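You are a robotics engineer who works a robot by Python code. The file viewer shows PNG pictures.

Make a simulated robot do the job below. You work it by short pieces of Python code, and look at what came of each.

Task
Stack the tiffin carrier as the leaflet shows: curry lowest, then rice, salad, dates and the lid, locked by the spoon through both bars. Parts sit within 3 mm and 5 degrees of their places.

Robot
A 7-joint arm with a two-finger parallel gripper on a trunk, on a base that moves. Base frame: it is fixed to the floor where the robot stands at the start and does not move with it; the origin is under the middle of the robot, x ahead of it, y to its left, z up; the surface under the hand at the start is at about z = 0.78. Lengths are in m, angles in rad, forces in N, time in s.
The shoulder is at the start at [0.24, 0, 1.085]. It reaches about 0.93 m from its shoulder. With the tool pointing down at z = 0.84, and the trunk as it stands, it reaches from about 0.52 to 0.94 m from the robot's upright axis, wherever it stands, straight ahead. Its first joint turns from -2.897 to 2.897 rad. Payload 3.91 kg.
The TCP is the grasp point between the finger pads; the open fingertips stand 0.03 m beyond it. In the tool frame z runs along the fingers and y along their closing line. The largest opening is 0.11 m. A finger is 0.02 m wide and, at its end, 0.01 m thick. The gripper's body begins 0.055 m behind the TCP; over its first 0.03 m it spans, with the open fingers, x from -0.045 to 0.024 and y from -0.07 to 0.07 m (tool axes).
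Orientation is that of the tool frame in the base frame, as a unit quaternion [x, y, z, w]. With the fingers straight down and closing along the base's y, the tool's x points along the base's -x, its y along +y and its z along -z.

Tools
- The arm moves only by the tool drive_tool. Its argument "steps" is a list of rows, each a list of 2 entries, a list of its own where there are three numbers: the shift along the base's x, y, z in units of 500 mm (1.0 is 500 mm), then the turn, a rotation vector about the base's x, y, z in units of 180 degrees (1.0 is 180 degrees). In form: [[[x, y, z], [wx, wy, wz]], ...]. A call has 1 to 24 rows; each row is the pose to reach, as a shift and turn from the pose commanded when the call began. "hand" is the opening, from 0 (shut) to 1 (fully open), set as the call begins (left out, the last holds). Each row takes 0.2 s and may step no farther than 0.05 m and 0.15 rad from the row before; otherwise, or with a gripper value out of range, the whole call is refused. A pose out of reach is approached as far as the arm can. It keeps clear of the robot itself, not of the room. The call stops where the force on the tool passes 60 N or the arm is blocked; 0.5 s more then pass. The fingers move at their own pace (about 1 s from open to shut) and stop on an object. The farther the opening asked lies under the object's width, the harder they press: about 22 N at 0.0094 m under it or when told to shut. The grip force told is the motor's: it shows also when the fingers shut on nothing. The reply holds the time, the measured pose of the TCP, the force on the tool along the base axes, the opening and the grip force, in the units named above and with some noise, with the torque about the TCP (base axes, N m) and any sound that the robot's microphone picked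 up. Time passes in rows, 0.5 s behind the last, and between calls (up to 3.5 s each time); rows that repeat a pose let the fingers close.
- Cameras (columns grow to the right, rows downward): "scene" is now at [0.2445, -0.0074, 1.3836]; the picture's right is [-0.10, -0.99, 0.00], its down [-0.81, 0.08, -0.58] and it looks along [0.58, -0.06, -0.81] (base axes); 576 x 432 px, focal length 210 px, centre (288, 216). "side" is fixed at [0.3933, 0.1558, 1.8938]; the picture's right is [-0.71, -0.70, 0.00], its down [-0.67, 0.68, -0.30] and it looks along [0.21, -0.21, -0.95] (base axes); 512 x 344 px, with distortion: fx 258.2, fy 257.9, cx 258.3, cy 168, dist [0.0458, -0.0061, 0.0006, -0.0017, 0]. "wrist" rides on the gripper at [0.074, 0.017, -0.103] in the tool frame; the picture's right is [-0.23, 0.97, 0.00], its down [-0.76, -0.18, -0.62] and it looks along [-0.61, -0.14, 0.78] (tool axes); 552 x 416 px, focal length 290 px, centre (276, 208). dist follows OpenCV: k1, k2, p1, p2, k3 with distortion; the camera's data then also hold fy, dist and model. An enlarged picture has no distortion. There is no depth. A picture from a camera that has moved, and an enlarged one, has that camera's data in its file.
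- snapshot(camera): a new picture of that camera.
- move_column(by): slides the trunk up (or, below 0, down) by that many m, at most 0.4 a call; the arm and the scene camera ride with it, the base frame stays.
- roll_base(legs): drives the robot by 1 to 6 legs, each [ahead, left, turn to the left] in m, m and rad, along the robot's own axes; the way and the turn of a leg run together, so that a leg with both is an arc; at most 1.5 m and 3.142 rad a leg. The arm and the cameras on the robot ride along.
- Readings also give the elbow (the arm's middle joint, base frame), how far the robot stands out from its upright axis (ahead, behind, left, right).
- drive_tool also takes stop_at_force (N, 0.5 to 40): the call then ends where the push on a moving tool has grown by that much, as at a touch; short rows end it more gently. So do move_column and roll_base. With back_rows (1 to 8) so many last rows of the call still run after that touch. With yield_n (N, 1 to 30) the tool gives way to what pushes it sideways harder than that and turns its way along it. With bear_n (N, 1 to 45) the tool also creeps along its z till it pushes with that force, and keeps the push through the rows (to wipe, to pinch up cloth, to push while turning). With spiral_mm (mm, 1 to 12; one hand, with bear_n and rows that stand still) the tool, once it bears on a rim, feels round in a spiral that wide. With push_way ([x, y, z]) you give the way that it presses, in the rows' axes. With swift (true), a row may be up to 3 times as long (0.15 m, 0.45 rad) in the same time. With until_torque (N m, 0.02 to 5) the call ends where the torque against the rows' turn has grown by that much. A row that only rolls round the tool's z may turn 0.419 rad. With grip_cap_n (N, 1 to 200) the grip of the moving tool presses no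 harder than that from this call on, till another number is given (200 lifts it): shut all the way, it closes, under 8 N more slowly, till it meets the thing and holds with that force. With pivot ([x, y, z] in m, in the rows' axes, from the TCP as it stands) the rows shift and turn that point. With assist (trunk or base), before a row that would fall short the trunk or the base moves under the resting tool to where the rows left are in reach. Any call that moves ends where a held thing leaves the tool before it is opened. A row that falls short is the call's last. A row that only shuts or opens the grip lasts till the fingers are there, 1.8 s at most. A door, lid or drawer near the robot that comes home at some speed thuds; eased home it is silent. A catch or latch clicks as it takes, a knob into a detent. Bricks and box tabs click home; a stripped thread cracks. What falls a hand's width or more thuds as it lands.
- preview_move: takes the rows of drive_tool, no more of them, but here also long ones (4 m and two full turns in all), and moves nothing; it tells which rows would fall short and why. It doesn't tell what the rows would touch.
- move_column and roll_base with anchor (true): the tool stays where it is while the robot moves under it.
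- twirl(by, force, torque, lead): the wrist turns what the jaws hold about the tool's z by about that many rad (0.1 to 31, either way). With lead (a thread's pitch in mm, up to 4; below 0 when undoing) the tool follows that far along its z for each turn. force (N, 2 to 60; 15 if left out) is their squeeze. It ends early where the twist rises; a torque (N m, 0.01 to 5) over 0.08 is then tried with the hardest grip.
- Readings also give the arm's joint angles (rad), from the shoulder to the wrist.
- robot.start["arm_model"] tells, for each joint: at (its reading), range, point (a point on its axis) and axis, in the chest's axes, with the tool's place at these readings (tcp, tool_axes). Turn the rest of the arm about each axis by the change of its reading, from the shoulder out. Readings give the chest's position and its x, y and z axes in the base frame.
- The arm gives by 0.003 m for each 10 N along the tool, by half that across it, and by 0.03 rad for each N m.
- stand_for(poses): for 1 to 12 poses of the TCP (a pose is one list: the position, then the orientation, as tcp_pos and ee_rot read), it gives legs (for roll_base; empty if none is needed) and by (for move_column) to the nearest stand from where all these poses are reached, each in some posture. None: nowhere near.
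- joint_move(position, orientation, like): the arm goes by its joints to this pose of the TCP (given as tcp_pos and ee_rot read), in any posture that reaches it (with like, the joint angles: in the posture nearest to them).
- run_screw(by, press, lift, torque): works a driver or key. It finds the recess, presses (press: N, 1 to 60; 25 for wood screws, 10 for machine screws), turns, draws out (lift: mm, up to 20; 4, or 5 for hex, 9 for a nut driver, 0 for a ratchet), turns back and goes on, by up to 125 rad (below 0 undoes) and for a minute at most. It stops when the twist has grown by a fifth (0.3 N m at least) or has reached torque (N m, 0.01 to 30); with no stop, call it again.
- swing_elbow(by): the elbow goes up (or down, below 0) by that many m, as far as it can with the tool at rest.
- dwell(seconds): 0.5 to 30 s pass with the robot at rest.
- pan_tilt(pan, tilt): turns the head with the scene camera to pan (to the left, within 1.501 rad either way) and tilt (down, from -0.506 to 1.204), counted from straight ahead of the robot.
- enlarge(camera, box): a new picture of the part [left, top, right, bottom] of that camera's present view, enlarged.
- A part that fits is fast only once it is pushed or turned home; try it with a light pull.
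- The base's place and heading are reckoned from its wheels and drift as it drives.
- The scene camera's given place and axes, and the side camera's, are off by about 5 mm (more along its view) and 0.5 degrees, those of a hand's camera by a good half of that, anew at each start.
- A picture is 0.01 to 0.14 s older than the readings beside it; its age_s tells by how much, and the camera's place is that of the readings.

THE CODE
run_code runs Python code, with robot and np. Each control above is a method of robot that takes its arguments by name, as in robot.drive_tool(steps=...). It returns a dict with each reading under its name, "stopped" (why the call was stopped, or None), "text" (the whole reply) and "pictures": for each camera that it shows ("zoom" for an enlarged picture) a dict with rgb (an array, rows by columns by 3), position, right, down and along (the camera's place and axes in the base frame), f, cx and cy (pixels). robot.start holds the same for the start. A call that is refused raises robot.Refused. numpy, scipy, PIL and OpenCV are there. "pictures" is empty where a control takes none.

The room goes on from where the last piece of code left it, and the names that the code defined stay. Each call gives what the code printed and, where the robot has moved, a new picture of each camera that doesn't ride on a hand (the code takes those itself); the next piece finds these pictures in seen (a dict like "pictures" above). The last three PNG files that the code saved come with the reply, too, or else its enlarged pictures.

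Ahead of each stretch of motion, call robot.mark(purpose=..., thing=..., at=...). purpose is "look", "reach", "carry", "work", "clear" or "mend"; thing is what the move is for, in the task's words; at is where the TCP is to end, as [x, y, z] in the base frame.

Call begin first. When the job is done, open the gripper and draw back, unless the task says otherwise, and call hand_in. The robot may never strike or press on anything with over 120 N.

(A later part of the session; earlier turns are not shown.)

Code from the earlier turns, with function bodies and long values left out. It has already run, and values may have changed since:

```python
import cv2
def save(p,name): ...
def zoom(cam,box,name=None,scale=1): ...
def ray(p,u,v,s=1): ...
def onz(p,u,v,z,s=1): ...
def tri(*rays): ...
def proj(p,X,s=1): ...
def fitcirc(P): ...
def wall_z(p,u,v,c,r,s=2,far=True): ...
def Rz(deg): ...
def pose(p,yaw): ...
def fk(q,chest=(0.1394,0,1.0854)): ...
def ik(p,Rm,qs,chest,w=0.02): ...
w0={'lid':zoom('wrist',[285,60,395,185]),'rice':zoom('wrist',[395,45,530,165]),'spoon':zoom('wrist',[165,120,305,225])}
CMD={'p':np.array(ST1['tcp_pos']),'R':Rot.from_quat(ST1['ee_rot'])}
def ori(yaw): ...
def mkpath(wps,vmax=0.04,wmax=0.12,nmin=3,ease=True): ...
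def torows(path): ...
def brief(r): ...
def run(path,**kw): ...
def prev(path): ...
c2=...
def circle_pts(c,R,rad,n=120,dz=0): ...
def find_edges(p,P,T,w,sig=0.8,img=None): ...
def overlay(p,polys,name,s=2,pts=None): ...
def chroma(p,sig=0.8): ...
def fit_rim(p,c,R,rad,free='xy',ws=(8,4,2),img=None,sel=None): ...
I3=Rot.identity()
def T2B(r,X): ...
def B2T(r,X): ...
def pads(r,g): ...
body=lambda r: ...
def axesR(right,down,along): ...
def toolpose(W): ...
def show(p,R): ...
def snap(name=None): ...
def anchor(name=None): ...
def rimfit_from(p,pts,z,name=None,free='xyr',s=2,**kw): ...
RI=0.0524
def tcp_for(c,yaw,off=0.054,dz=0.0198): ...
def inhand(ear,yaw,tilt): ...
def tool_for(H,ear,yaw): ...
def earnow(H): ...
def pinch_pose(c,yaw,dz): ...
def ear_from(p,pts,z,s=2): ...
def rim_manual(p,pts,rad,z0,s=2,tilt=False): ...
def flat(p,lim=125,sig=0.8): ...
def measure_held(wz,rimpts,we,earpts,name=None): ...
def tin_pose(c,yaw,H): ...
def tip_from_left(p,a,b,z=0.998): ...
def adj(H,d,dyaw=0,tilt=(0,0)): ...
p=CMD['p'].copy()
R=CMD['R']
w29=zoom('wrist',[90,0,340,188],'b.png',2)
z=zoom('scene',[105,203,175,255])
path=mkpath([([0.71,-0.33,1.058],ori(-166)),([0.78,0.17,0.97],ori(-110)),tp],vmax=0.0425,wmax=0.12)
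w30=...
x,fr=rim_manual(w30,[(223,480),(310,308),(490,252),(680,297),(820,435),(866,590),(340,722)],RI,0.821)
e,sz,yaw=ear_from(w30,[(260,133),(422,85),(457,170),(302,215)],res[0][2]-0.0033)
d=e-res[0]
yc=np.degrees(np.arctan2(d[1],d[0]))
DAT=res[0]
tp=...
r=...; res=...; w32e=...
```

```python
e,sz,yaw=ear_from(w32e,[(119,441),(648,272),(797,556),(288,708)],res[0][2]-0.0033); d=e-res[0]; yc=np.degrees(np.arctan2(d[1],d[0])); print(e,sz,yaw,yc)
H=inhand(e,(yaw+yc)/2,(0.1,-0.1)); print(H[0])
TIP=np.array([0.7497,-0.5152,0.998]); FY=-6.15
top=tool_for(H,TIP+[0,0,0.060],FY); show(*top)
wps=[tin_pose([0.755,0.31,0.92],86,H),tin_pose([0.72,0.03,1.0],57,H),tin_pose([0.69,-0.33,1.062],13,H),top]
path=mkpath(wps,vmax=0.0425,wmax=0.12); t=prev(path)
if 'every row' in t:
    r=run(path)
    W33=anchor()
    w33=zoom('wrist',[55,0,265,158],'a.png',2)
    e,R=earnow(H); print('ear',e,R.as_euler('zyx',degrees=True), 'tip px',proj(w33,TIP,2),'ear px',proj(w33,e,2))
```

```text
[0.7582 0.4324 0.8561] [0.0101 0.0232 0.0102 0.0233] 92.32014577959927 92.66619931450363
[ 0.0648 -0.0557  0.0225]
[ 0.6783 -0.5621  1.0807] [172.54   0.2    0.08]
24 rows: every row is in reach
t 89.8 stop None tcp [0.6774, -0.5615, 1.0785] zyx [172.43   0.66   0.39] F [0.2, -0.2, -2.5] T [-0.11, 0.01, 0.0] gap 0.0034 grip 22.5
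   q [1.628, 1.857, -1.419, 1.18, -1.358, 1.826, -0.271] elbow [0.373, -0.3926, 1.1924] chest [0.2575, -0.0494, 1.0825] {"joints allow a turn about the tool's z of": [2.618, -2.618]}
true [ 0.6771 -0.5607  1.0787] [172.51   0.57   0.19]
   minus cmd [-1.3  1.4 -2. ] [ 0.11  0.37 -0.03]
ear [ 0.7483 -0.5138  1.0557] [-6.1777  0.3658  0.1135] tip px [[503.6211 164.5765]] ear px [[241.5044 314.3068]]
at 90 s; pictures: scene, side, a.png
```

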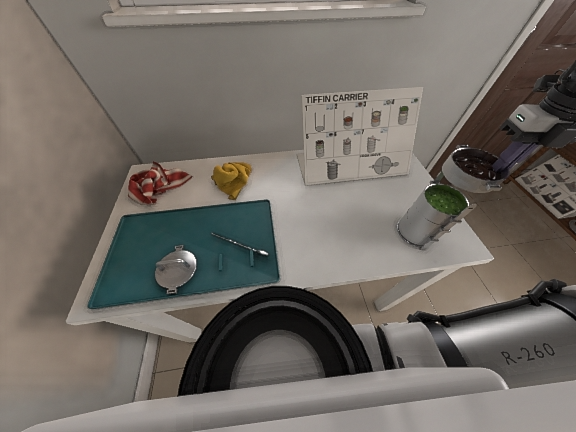

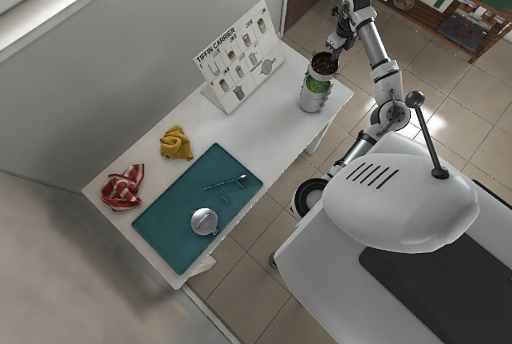

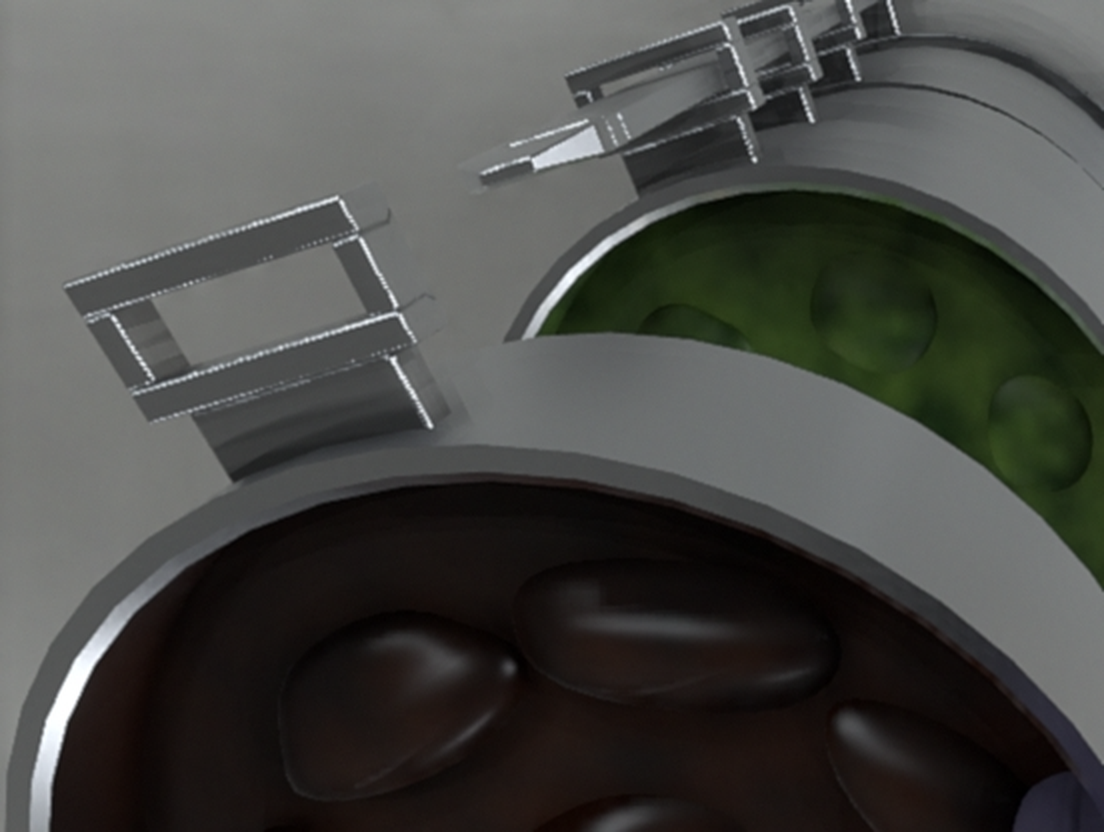

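```python
t=onz(w33,507,171,0.998,2); print(t)
tp=tool_for(H,[t[0]+0.0002,t[1]-0.0006,1.0095],FY)
r=run(mkpath([tp],vmax=0.022))
W34=anchor()
w34e=zoom('wrist',[55,10,165,93],'a.png',2)
c34=zoom('scene',[425,155,497,220],'b.png',2)
s34=zoom('side',[298,55,346,95],'c.png',2)
e,R=earnow(H); print('ear',e,R.as_euler('zyx',degrees=True))
```

```text
[ 0.7491 -0.5152  0.998 ]
t 90.7 stop None tcp [0.6797, -0.5649, 1.0333] zyx [172.43   0.    -0.  ] F [0.1, -1.1, -2.3] T [-0.08, 0.0, 0.0] gap 0.0034 grip 22.1
   q [1.651, 1.796, -1.45, 1.244, -1.393, 1.754, -0.248] elbow [0.3637, -0.4009, 1.1673] chest [0.2576, -0.0495, 1.0825] {"joints allow a turn about the tool's z of": [3.142, -2.618]}
true [ 0.6788 -0.5631  1.0337] [172.48   0.1   -0.04]
   minus cmd [ 0.9 -0.5  1.5] [-0.12 -0.11 -0.06]
ear [ 0.7503 -0.5164  1.0111] [-6.2064 -0.106  -0.1169]
at 91 s; pictures: scene, side, a.png, b.png, c.png
```

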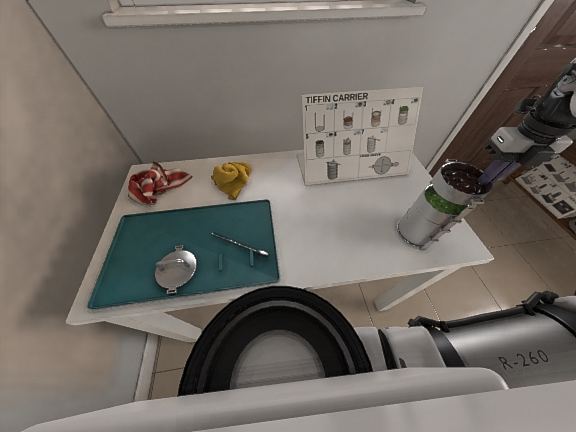

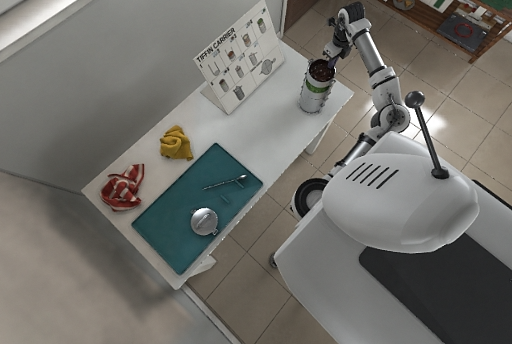

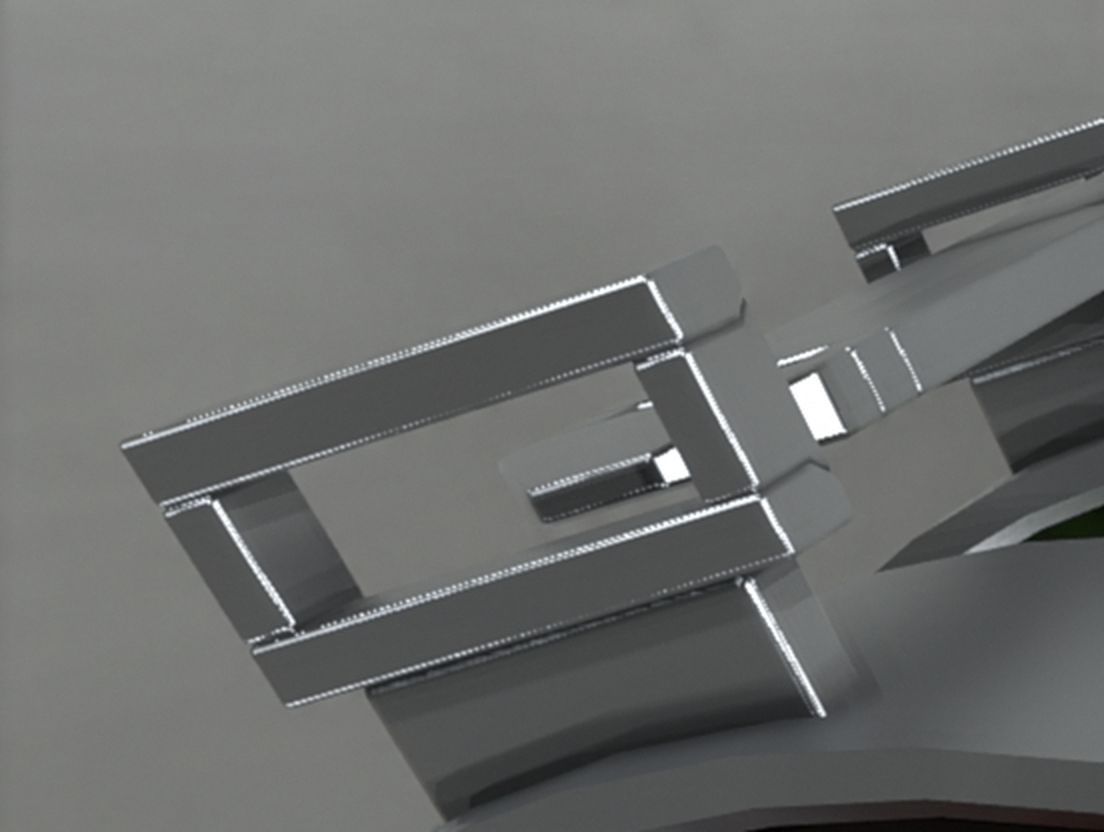

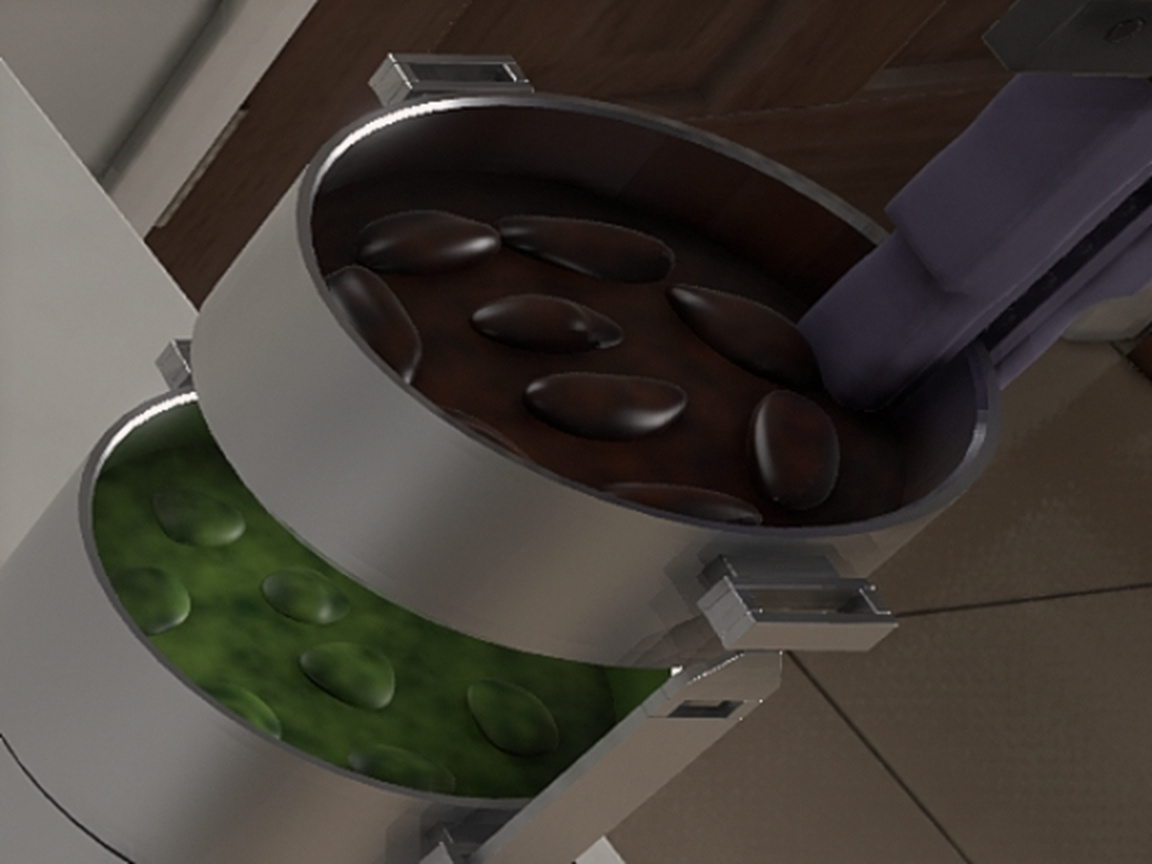

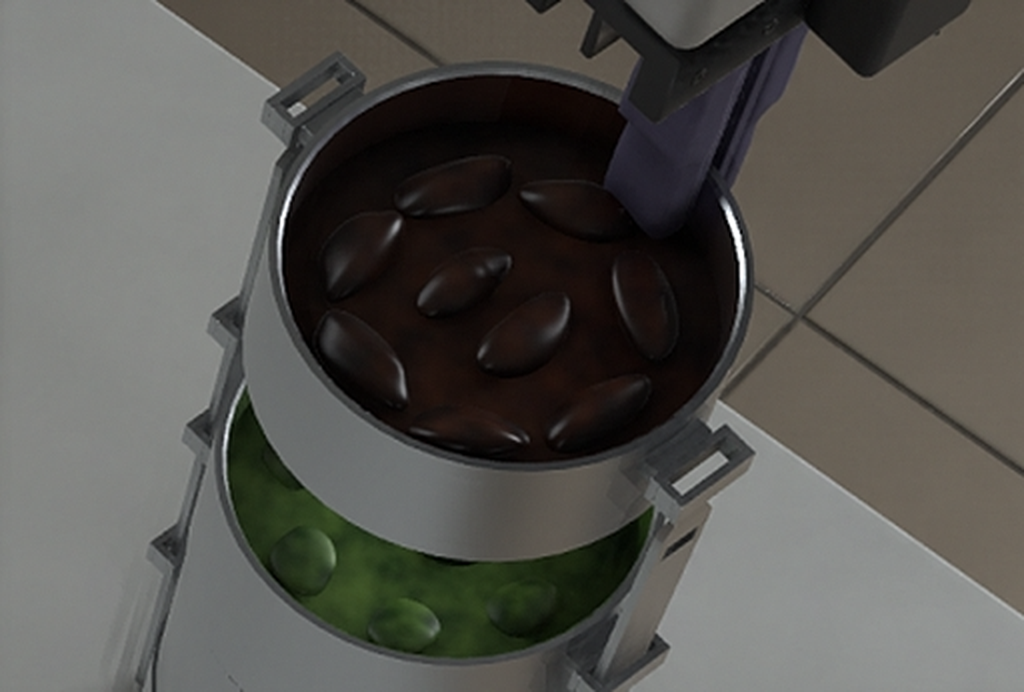

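```python
t=np.array([onz(w34e,*q,0.999,2) for q in [(526,493),(649,454),(665,485),(543,522)]]).mean(0); d1=t-e; print('wrist tip-ear',d1)
sl=tri(ray(c34,705,709,2),ray(s34,680,541,2))[0]; en=tri(ray(c34,812,601,2),ray(s34,708,464,2))[0]; ef=tri(ray(c34,463,72,2),ray(s34,321,85,2))[0]
print('slot',sl,'near ear-slot',en-sl,'far',ef-sl)
if np.abs(d1[:2]).max()<0.002 and np.abs((en-sl)[:2]).max()<0.003:
    p,R=adj(H,[d1[0],(d1[1]-(en-sl)[1])/2,0],0,(0.1,0.1)); z0=e[2]
    path=[(p+[0,0,z-z0],R) for z in (1.007,1.0,0.993,0.985,0.978,0.974,0.971,0.968,0.965)]
    r=run(path,stop_at_force=3.5)
    W35=anchor()
    w35=zoom('wrist',[20,0,340,240],'a.png',2)
    c35=zoom('scene',[392,160,492,250],'b.png',2)
    e,R=earnow(H); print('ear',e,R.as_euler('zyx',degrees=True))
```

```text
wrist tip-ear [-0.0017  0.0013 -0.0121]
slot [ 0.6159 -0.4954  1.0011] near ear-slot [ 0.0019 -0.0006  0.0262] far [ 0.1332 -0.0185  0.0244]
time: 93.4
tcp_pos: [0.6769, -0.5636, 0.9939]
ee_rot: [0.998, -0.066, 0.0, 0.0]
contact_force: [-0.2, -0.3, -0.7]
wrist_torque: [-0.06, 0.04, -0.03]
finger_gap: 0.0034
grasp_force: 21.7
joint angles: [1.672, 1.745, -1.485, 1.295, -1.424, 1.7, -0.23]
elbow: [0.3557, -0.4046, 1.1468]
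joints allow a turn about the tool's z of: [3.142, -2.618]
trunk travel left (down, up): [-0.597, 0.085]
robot x, y, heading: [0.1161, -0.0465, -0.003]
stands out: [0.658, 0.34, 0.34, 0.573]
chest position: [0.2574, -0.0493, 1.0824]
chest axes: [[1.0, -0.0011, 0.0], [0.0011, 1.0, 0.0], [0.0, 0.0, 1.0]]
head pan, tilt: [-0.099, 0.948]
stopped in row 9: the force on the tool changed by as much as was asked; the commanded pose now lies on the row's line, as far along as the tool got
t 93.4 stop stopped in row 9: the force on the tool changed by as much as was asked; the commanded pose now lies on the row's line, as far along as the tool got tcp [0.6769, -0.5636, 0.9939] zyx [172.43   0.    -0.  ] F [-0.2, -0.3, -0.7] T [-0.06, 0.04, -0.03] gap 0.0034 grip 21.7
   q [1.672, 1.745, -1.485, 1.295, -1.424, 1.7, -0.23] elbow [0.3557, -0.4046, 1.1468] chest [0.2574, -0.0493, 1.0824] {"joints allow a turn about the tool's z of": [3.142, -2.618], 'stopped in row 9': "the force on the tool changed by as much as was asked; the commanded pose now lies on the row's line, as far along as the tool got"}
true [ 0.6772 -0.5631  0.9934] [172.5    0.03   0.01]
   minus cmd [ 0.3  0.5 -0.5] [0.01 0.03 0.07]
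ear [ 0.7487 -0.5163  0.9709] [-6.1902 -0.1707 -0.0698]
at 93 s; pictures: scene, side, a.png, b.png
```

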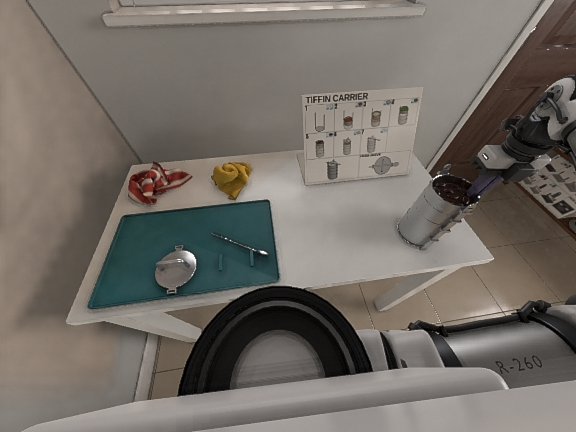

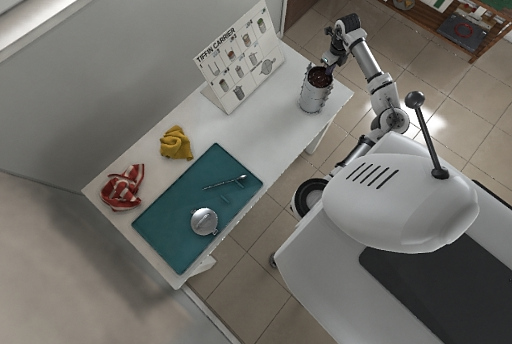

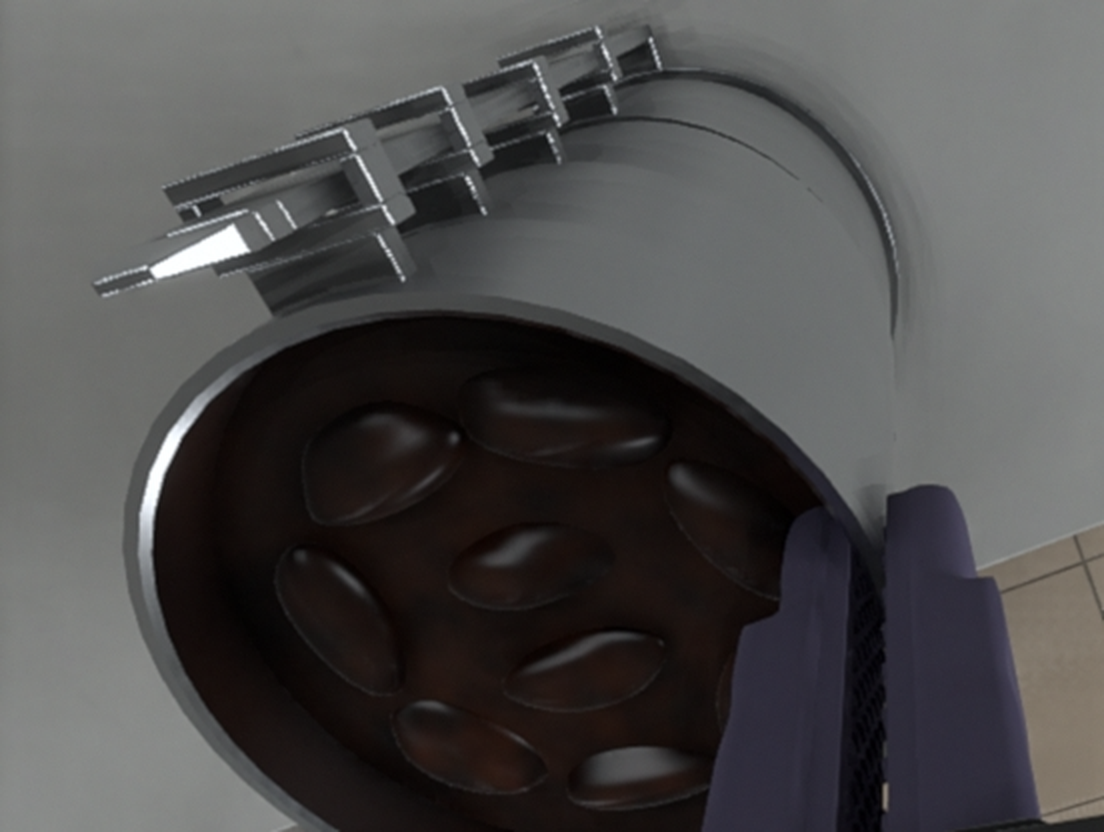

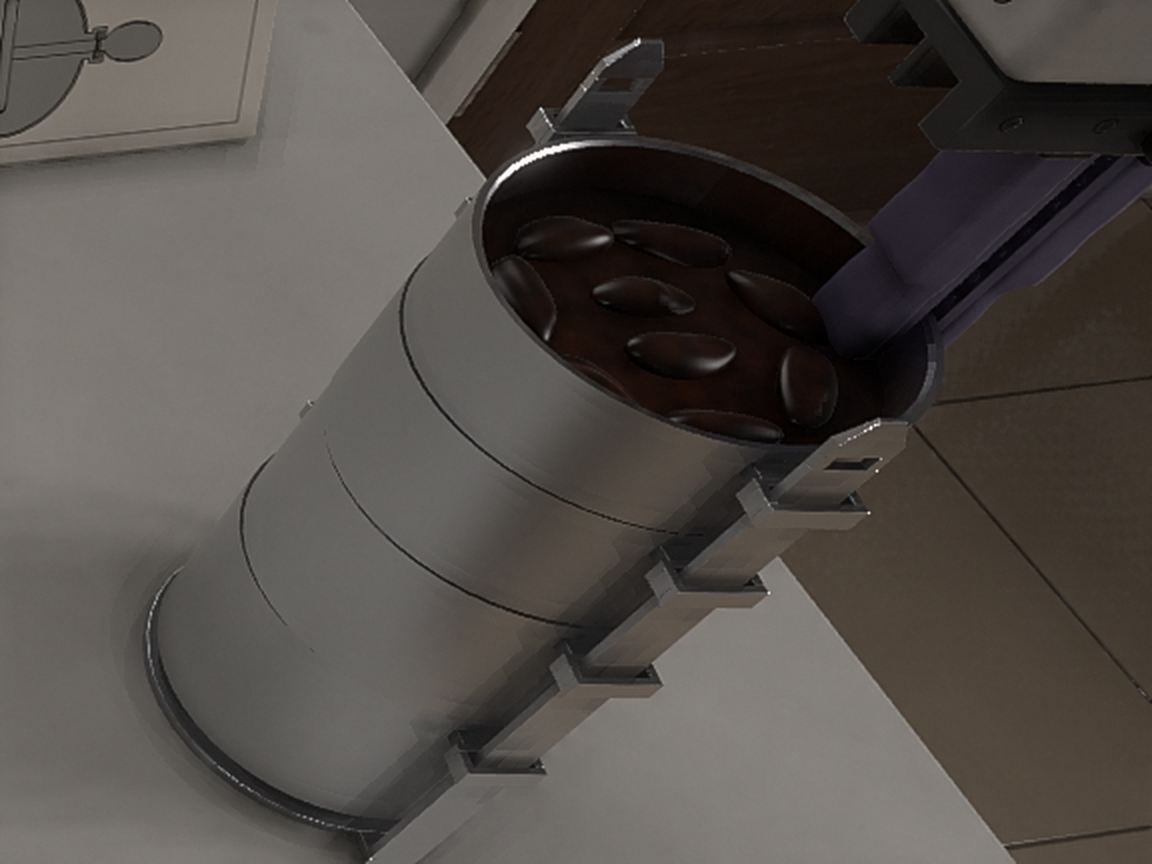

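```python
robot.mark(purpose='clear',thing='dates tin',at=[0.677,-0.562,1.06])
p=CMD['p'].copy(); R=CMD['R']
path=[(p+[0,0,-0.001],R)]*3+mkpath([(p+[0.0005,0,0.067],R)],vmax=0.042)
r=run(path,hand=0.15)
W36=anchor()
w36=zoom('wrist',[70,0,340,204],'c.png',2)
cL=zoom('scene',[140,240,215,300],'a.png',2); sL=zoom('side',[180,200,232,242],'b.png',2)
```

```text
t 95.1 stop None tcp [0.6777, -0.5628, 1.0593] zyx [172.43  -0.01   0.11] F [0.5, -0.2, -0.1] T [0.0, 0.01, -0.02] gap 0.0161 grip 0.1
   q [1.641, 1.833, -1.433, 1.21, -1.367, 1.787, -0.26] elbow [0.3674, -0.3974, 1.1817] chest [0.2574, -0.0493, 1.0825] {"joints allow a turn about the tool's z of": [2.967, -2.618]}
true [ 0.6803 -0.5621  1.0594] [172.53   0.03   0.05]
   minus cmd [ 2.6  0.9 -1.1] [ 0.04 -0.01  0.03]
at 95 s; pictures: scene, side, c.png, a.png, b.png
```

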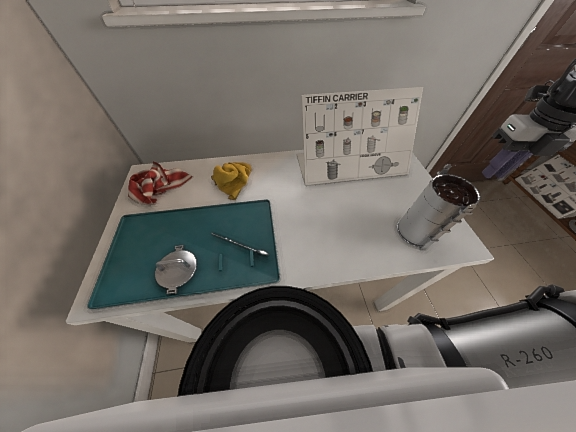

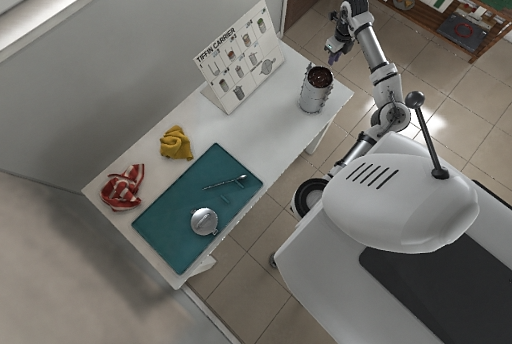

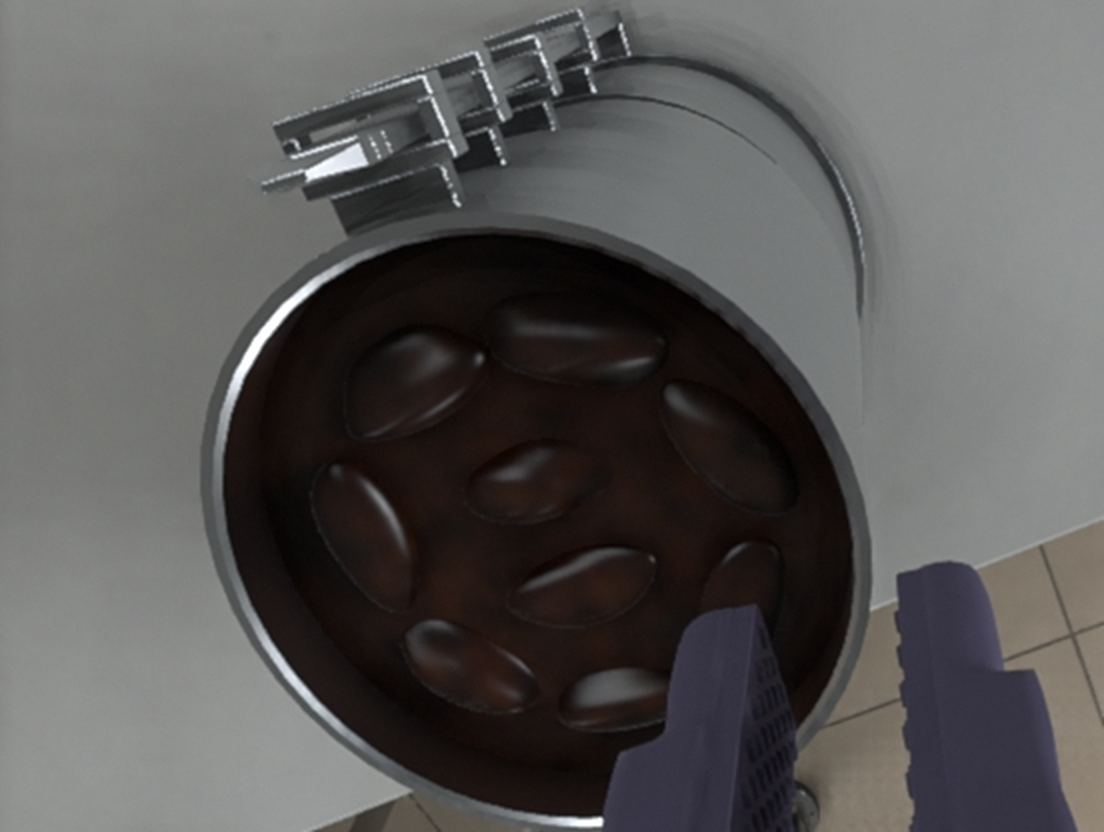

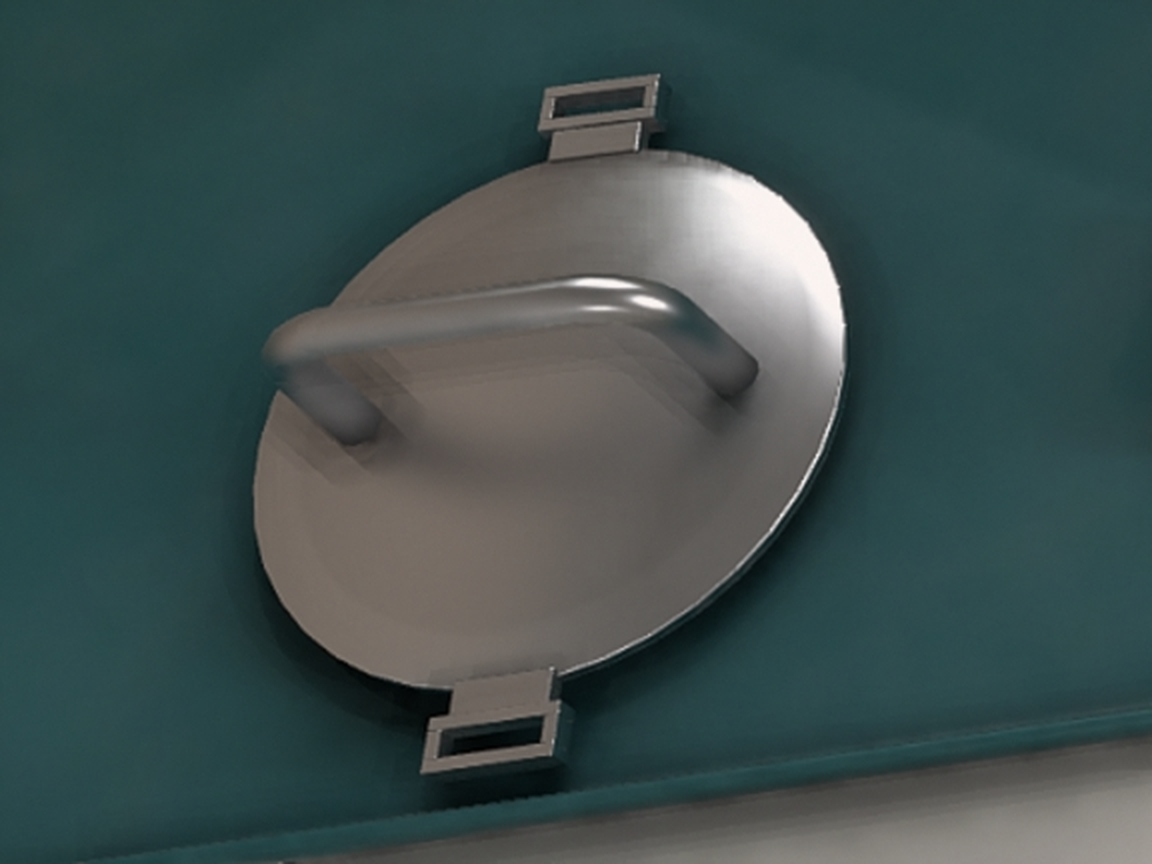

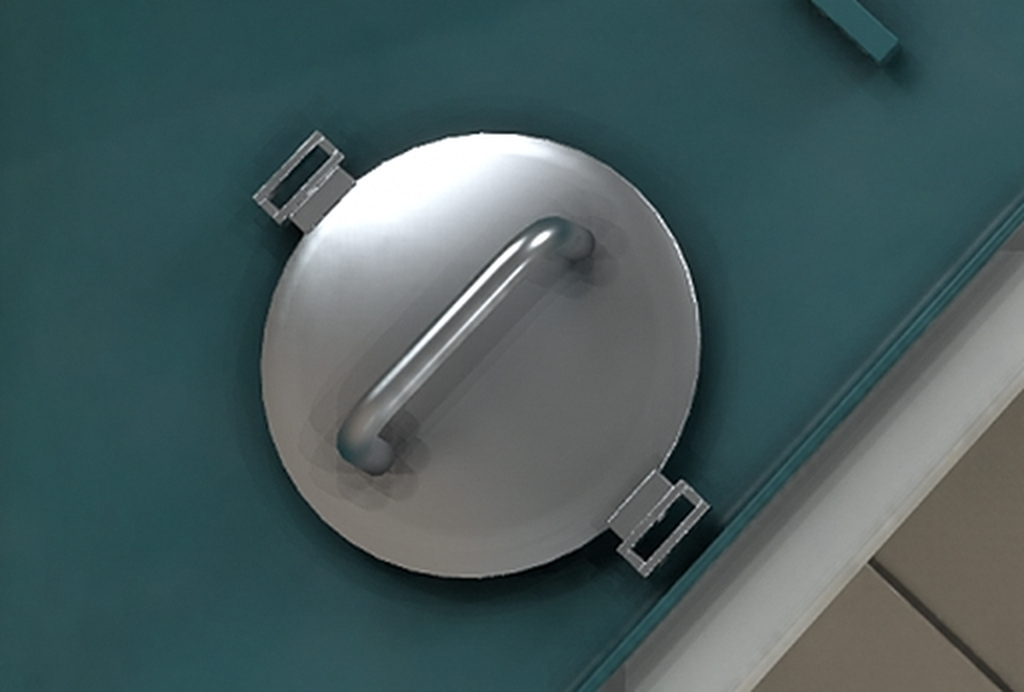

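```python
print('tip',onz(w36,284,181,0.998,2))
for nm,p,a,b,h in [('side',sL,(299,177),(663,528),(450,328)),('scene',cL,(598,101),(491,737),(470,315)),('w0',w0['lid'],(291*2,357*2),(242*2,59*2),(286*2,273*2))]:
    A=onz(p,*a,0.789,2);B=onz(p,*b,0.789,2); d=A-B; c=(A+B)/2; n=d/np.linalg.norm(d); o,dd=ray(p,*h,2); X=o+dd*((c-o)@n)/(dd@n)
    print(nm,c,round(np.linalg.norm(d),4),round(np.degrees(np.arctan2(d[1],d[0])),2),'handle',X)
path=mkpath([([0.68,-0.33,1.06],ori(-166)),([0.645,0.10,0.97],ori(-105)),([0.631,0.241,0.880],ori(-90))],vmax=0.0425,wmax=0.12); prev(path)
```

```text
tip [ 0.7508 -0.5154  0.998 ]
side [0.632  0.2376 0.789 ] 0.1322 2.76 handle [0.6321 0.2359 0.8307]
scene [0.6318 0.2476 0.789 ] 0.1369 2.8 handle [0.6319 0.2449 0.8302]
w0 [0.6262 0.2382 0.789 ] 0.1297 3.11 handle [0.6262 0.237  0.8337]
20 rows: every row is in reach
at 95 s; pictures: scene, side
```

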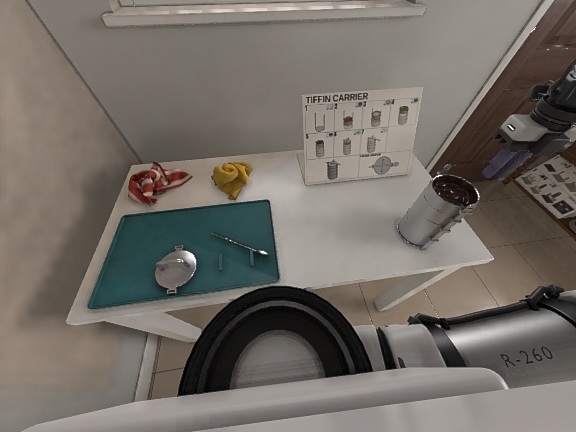

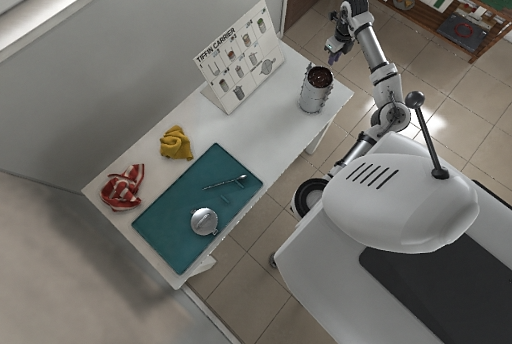

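```python
path=mkpath([([0.68,-0.33,1.06],ori(-166)),([0.645,0.10,0.97],ori(-104)),([0.630,0.237,0.882],ori(-87.2))],vmax=0.0425,wmax=0.12)
robot.mark(purpose='reach',thing='lid',at=[0.630,0.237,0.843])
r=run(path,hand=0.28)
W37=anchor('a.png')
w37=zoom('wrist',[160,50,420,246],'b.png',2)
```

```text
t 99.4 stop None tcp [0.6265, 0.2343, 0.8826] zyx [-87.25   0.    -0.  ] F [-0.4, 1.0, -0.3] T [-0.01, -0.01, 0.02] gap 0.0307 grip 0.0
   q [0.272, 1.798, -1.672, 2.192, -1.442, 1.36, 0.274] elbow [0.7062, -0.1112, 1.159] chest [0.2586, -0.0515, 1.0806] {"joints allow a turn about the tool's z of": [2.793, -3.142]}
true [0.6278 0.2347 0.8828] [-87.26  -0.01  -0.12]
   minus cmd [-2.2 -2.3  0.8] [-0.12 -0.01 -0.06]
at 99 s; pictures: scene, side, a.png, b.png
```

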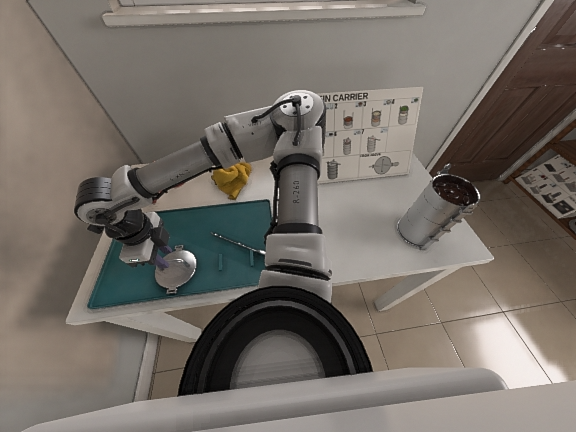

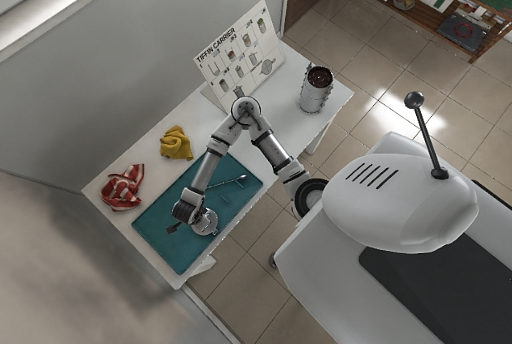

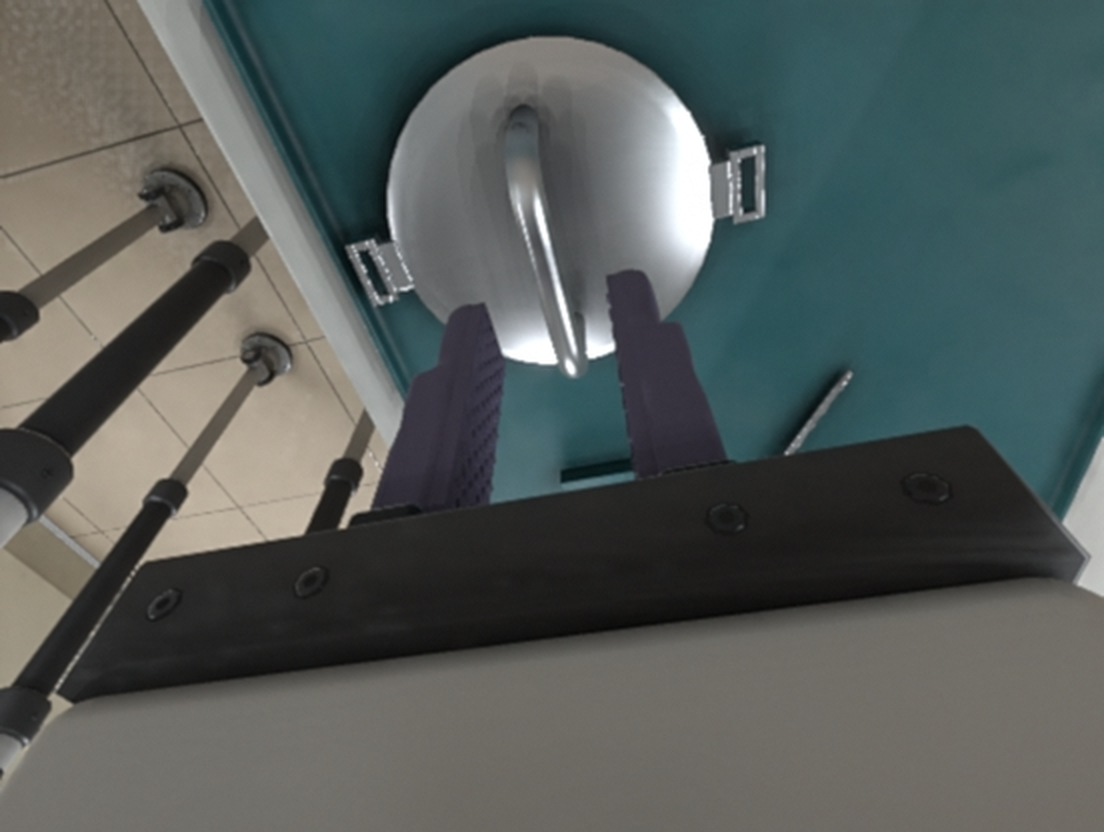

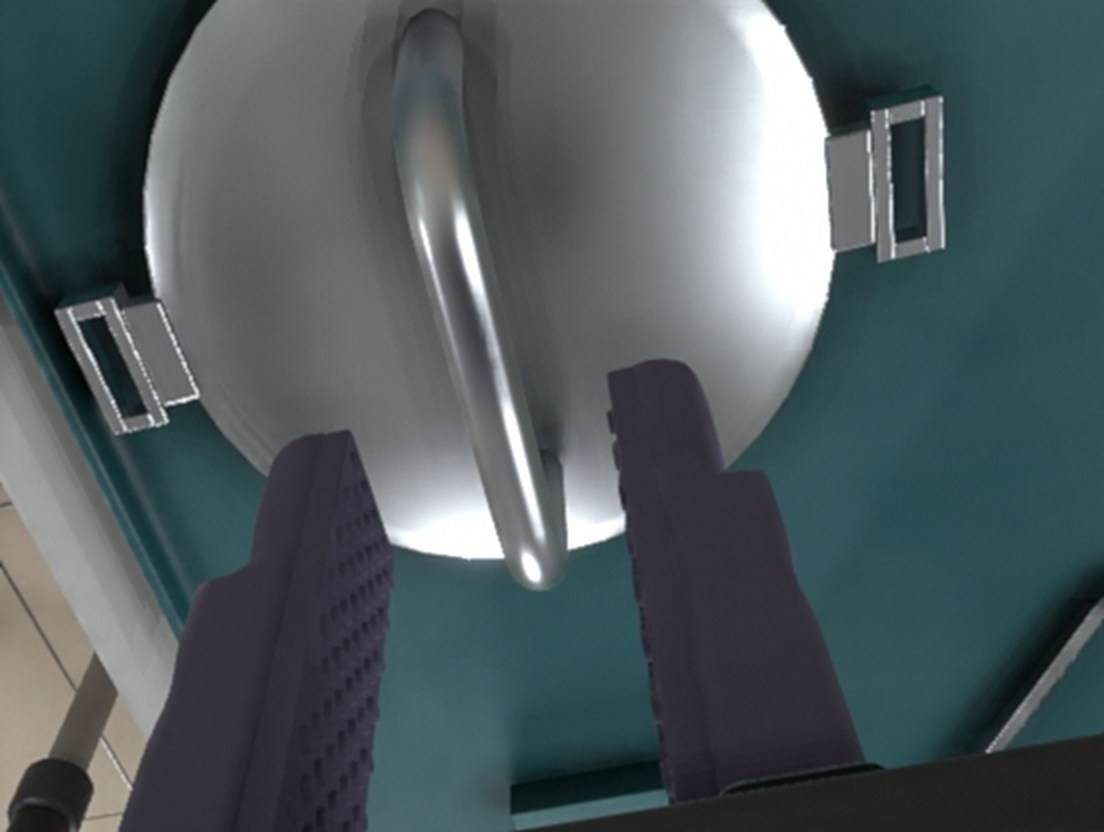

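```python
def quadc(p,pts,z,s=2): return np.array([onz(p,*q,z,s) for q in pts]).mean(0)
EL=[(56,310),(112,297),(168,423),(116,436)]; ER=[(871,110),(942,96),(945,248),(878,262)]
for z in (0.787,0.789,0.791):
    A=quadc(w37,ER,z); B=quadc(w37,EL,z); d=A-B; print(z,(A+B)/2,np.linalg.norm(d),np.degrees(np.arctan2(d[1],d[0])))
for u in [(437,200),(480,370),(520,520)]: print(onz(w37,*u,0.831,2))
w37s=zoom('wrist',[375,172,450,235],'a.png',2)
```

```text
0.787 [0.6278 0.2344 0.787 ] 0.13449874308215312 3.119728603191235
0.789 [0.6279 0.2352 0.789 ] 0.1331463173095824 3.1197286031912363
0.791 [0.628 0.236 0.791] 0.13179389153701188 3.119728603191244
[0.6259 0.2622 0.831 ]
[0.6269 0.2392 0.831 ]
[0.6283 0.215  0.831 ]
at 99 s; pictures: a.png
```

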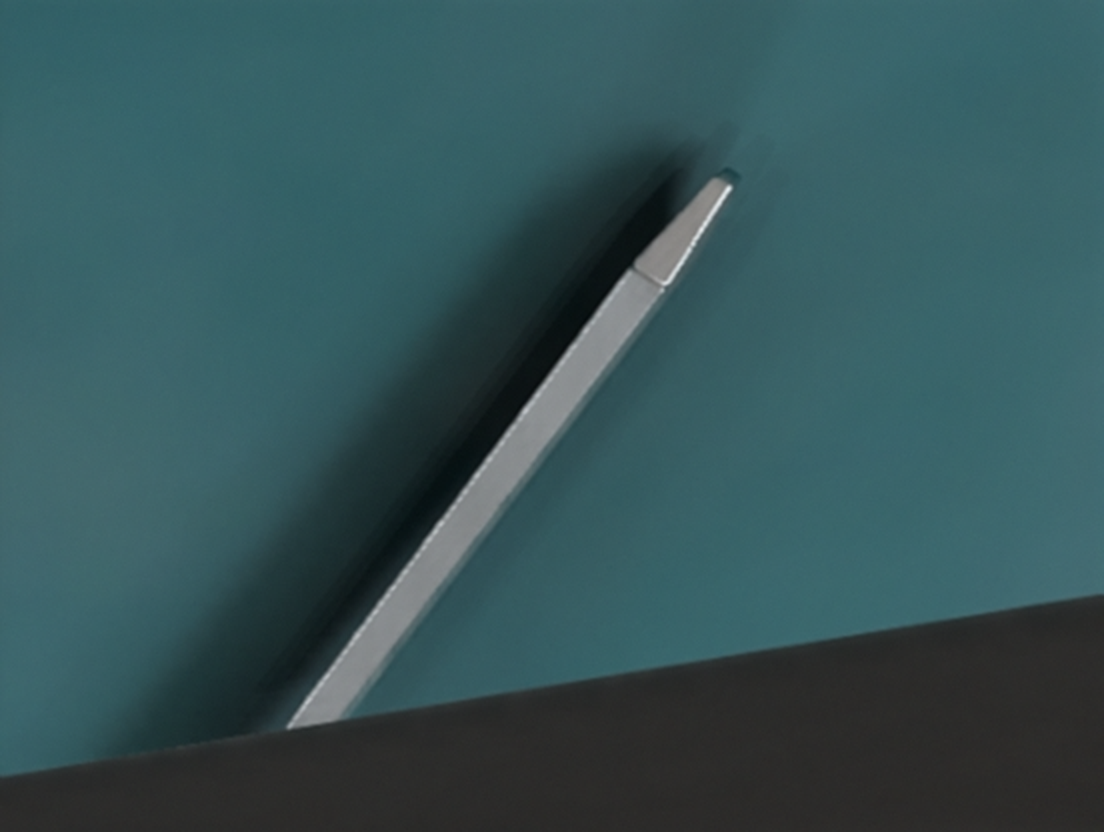

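```python
r=run(mkpath([([0.6277,0.236,0.843],ori(-86.9))],vmax=0.015))
W38=anchor()
w38=zoom('wrist',[130,40,430,266],'b.png',2)
if np.linalg.norm(r['contact_force'])<3 and np.linalg.norm(CMD['p']-[0.6277,0.236,0.843])<0.0035:
    r=run([(np.array([0.6277,CMD['p'][1],CMD['p'][2]]),CMD['R'])],hand=0.0)
    if 0.004<r['finger_gap']<0.012:
        robot.mark(purpose='carry',thing='lid',at=[0.684,-0.508,1.036])
        r=run(mkpath([(CMD['p']+[0,0,0.04],CMD['R'])],vmax=0.015))
        W39=anchor()
        w39=zoom('wrist',[130,40,430,266],'a.png',2)
```

```text
t 100.7 stop None tcp [0.6285, 0.2352, 0.8409] zyx [-86.84   0.     0.16] F [0.3, 1.0, 0.5] T [0.03, 0.0, 0.0] gap 0.0307 grip 0.1
   q [0.25, 1.747, -1.766, 2.183, -1.536, 1.309, 0.286] elbow [0.7122, -0.1019, 1.1366] chest [0.2585, -0.0516, 1.0806] {"joints allow a turn about the tool's z of": [2.793, -3.142]}
true [0.6291 0.2362 0.8409] [-86.93   0.05   0.08]
   minus cmd [ 1.4  0.2 -2.1] [ 0.07  0.05 -0.03]
t 101.4 stop None tcp [0.6266, 0.2344, 0.8428] zyx [-86.84   0.     0.16] F [0.7, -0.1, 0.2] T [-0.03, -0.01, 0.0] gap 0.0084 grip 21.4
   q [0.25, 1.749, -1.765, 2.187, -1.534, 1.309, 0.29] elbow [0.7091, -0.102, 1.1365] chest [0.2585, -0.0516, 1.0806] {"joints allow a turn about the tool's z of": [2.793, -3.142]}
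t 102.5 stop None tcp [0.6282, 0.2357, 0.8817] zyx [-86.76   0.08   0.08] F [-0.1, 0.3, -1.0] T [-0.02, -0.02, 0.01] gap 0.0084 grip 21.6
   q [0.269, 1.798, -1.676, 2.189, -1.443, 1.354, 0.267] elbow [0.7055, -0.1098, 1.1589] chest [0.2585, -0.0516, 1.0806] {"joints allow a turn about the tool's z of": [2.793, -3.142]}
true [0.627  0.2369 0.8813] [-86.9    0.04  -0.02]
   minus cmd [-0.7  0.7  0.4] [-0.09 -0.01  0.03]
at 103 s; pictures: scene, side, b.png, a.png
```

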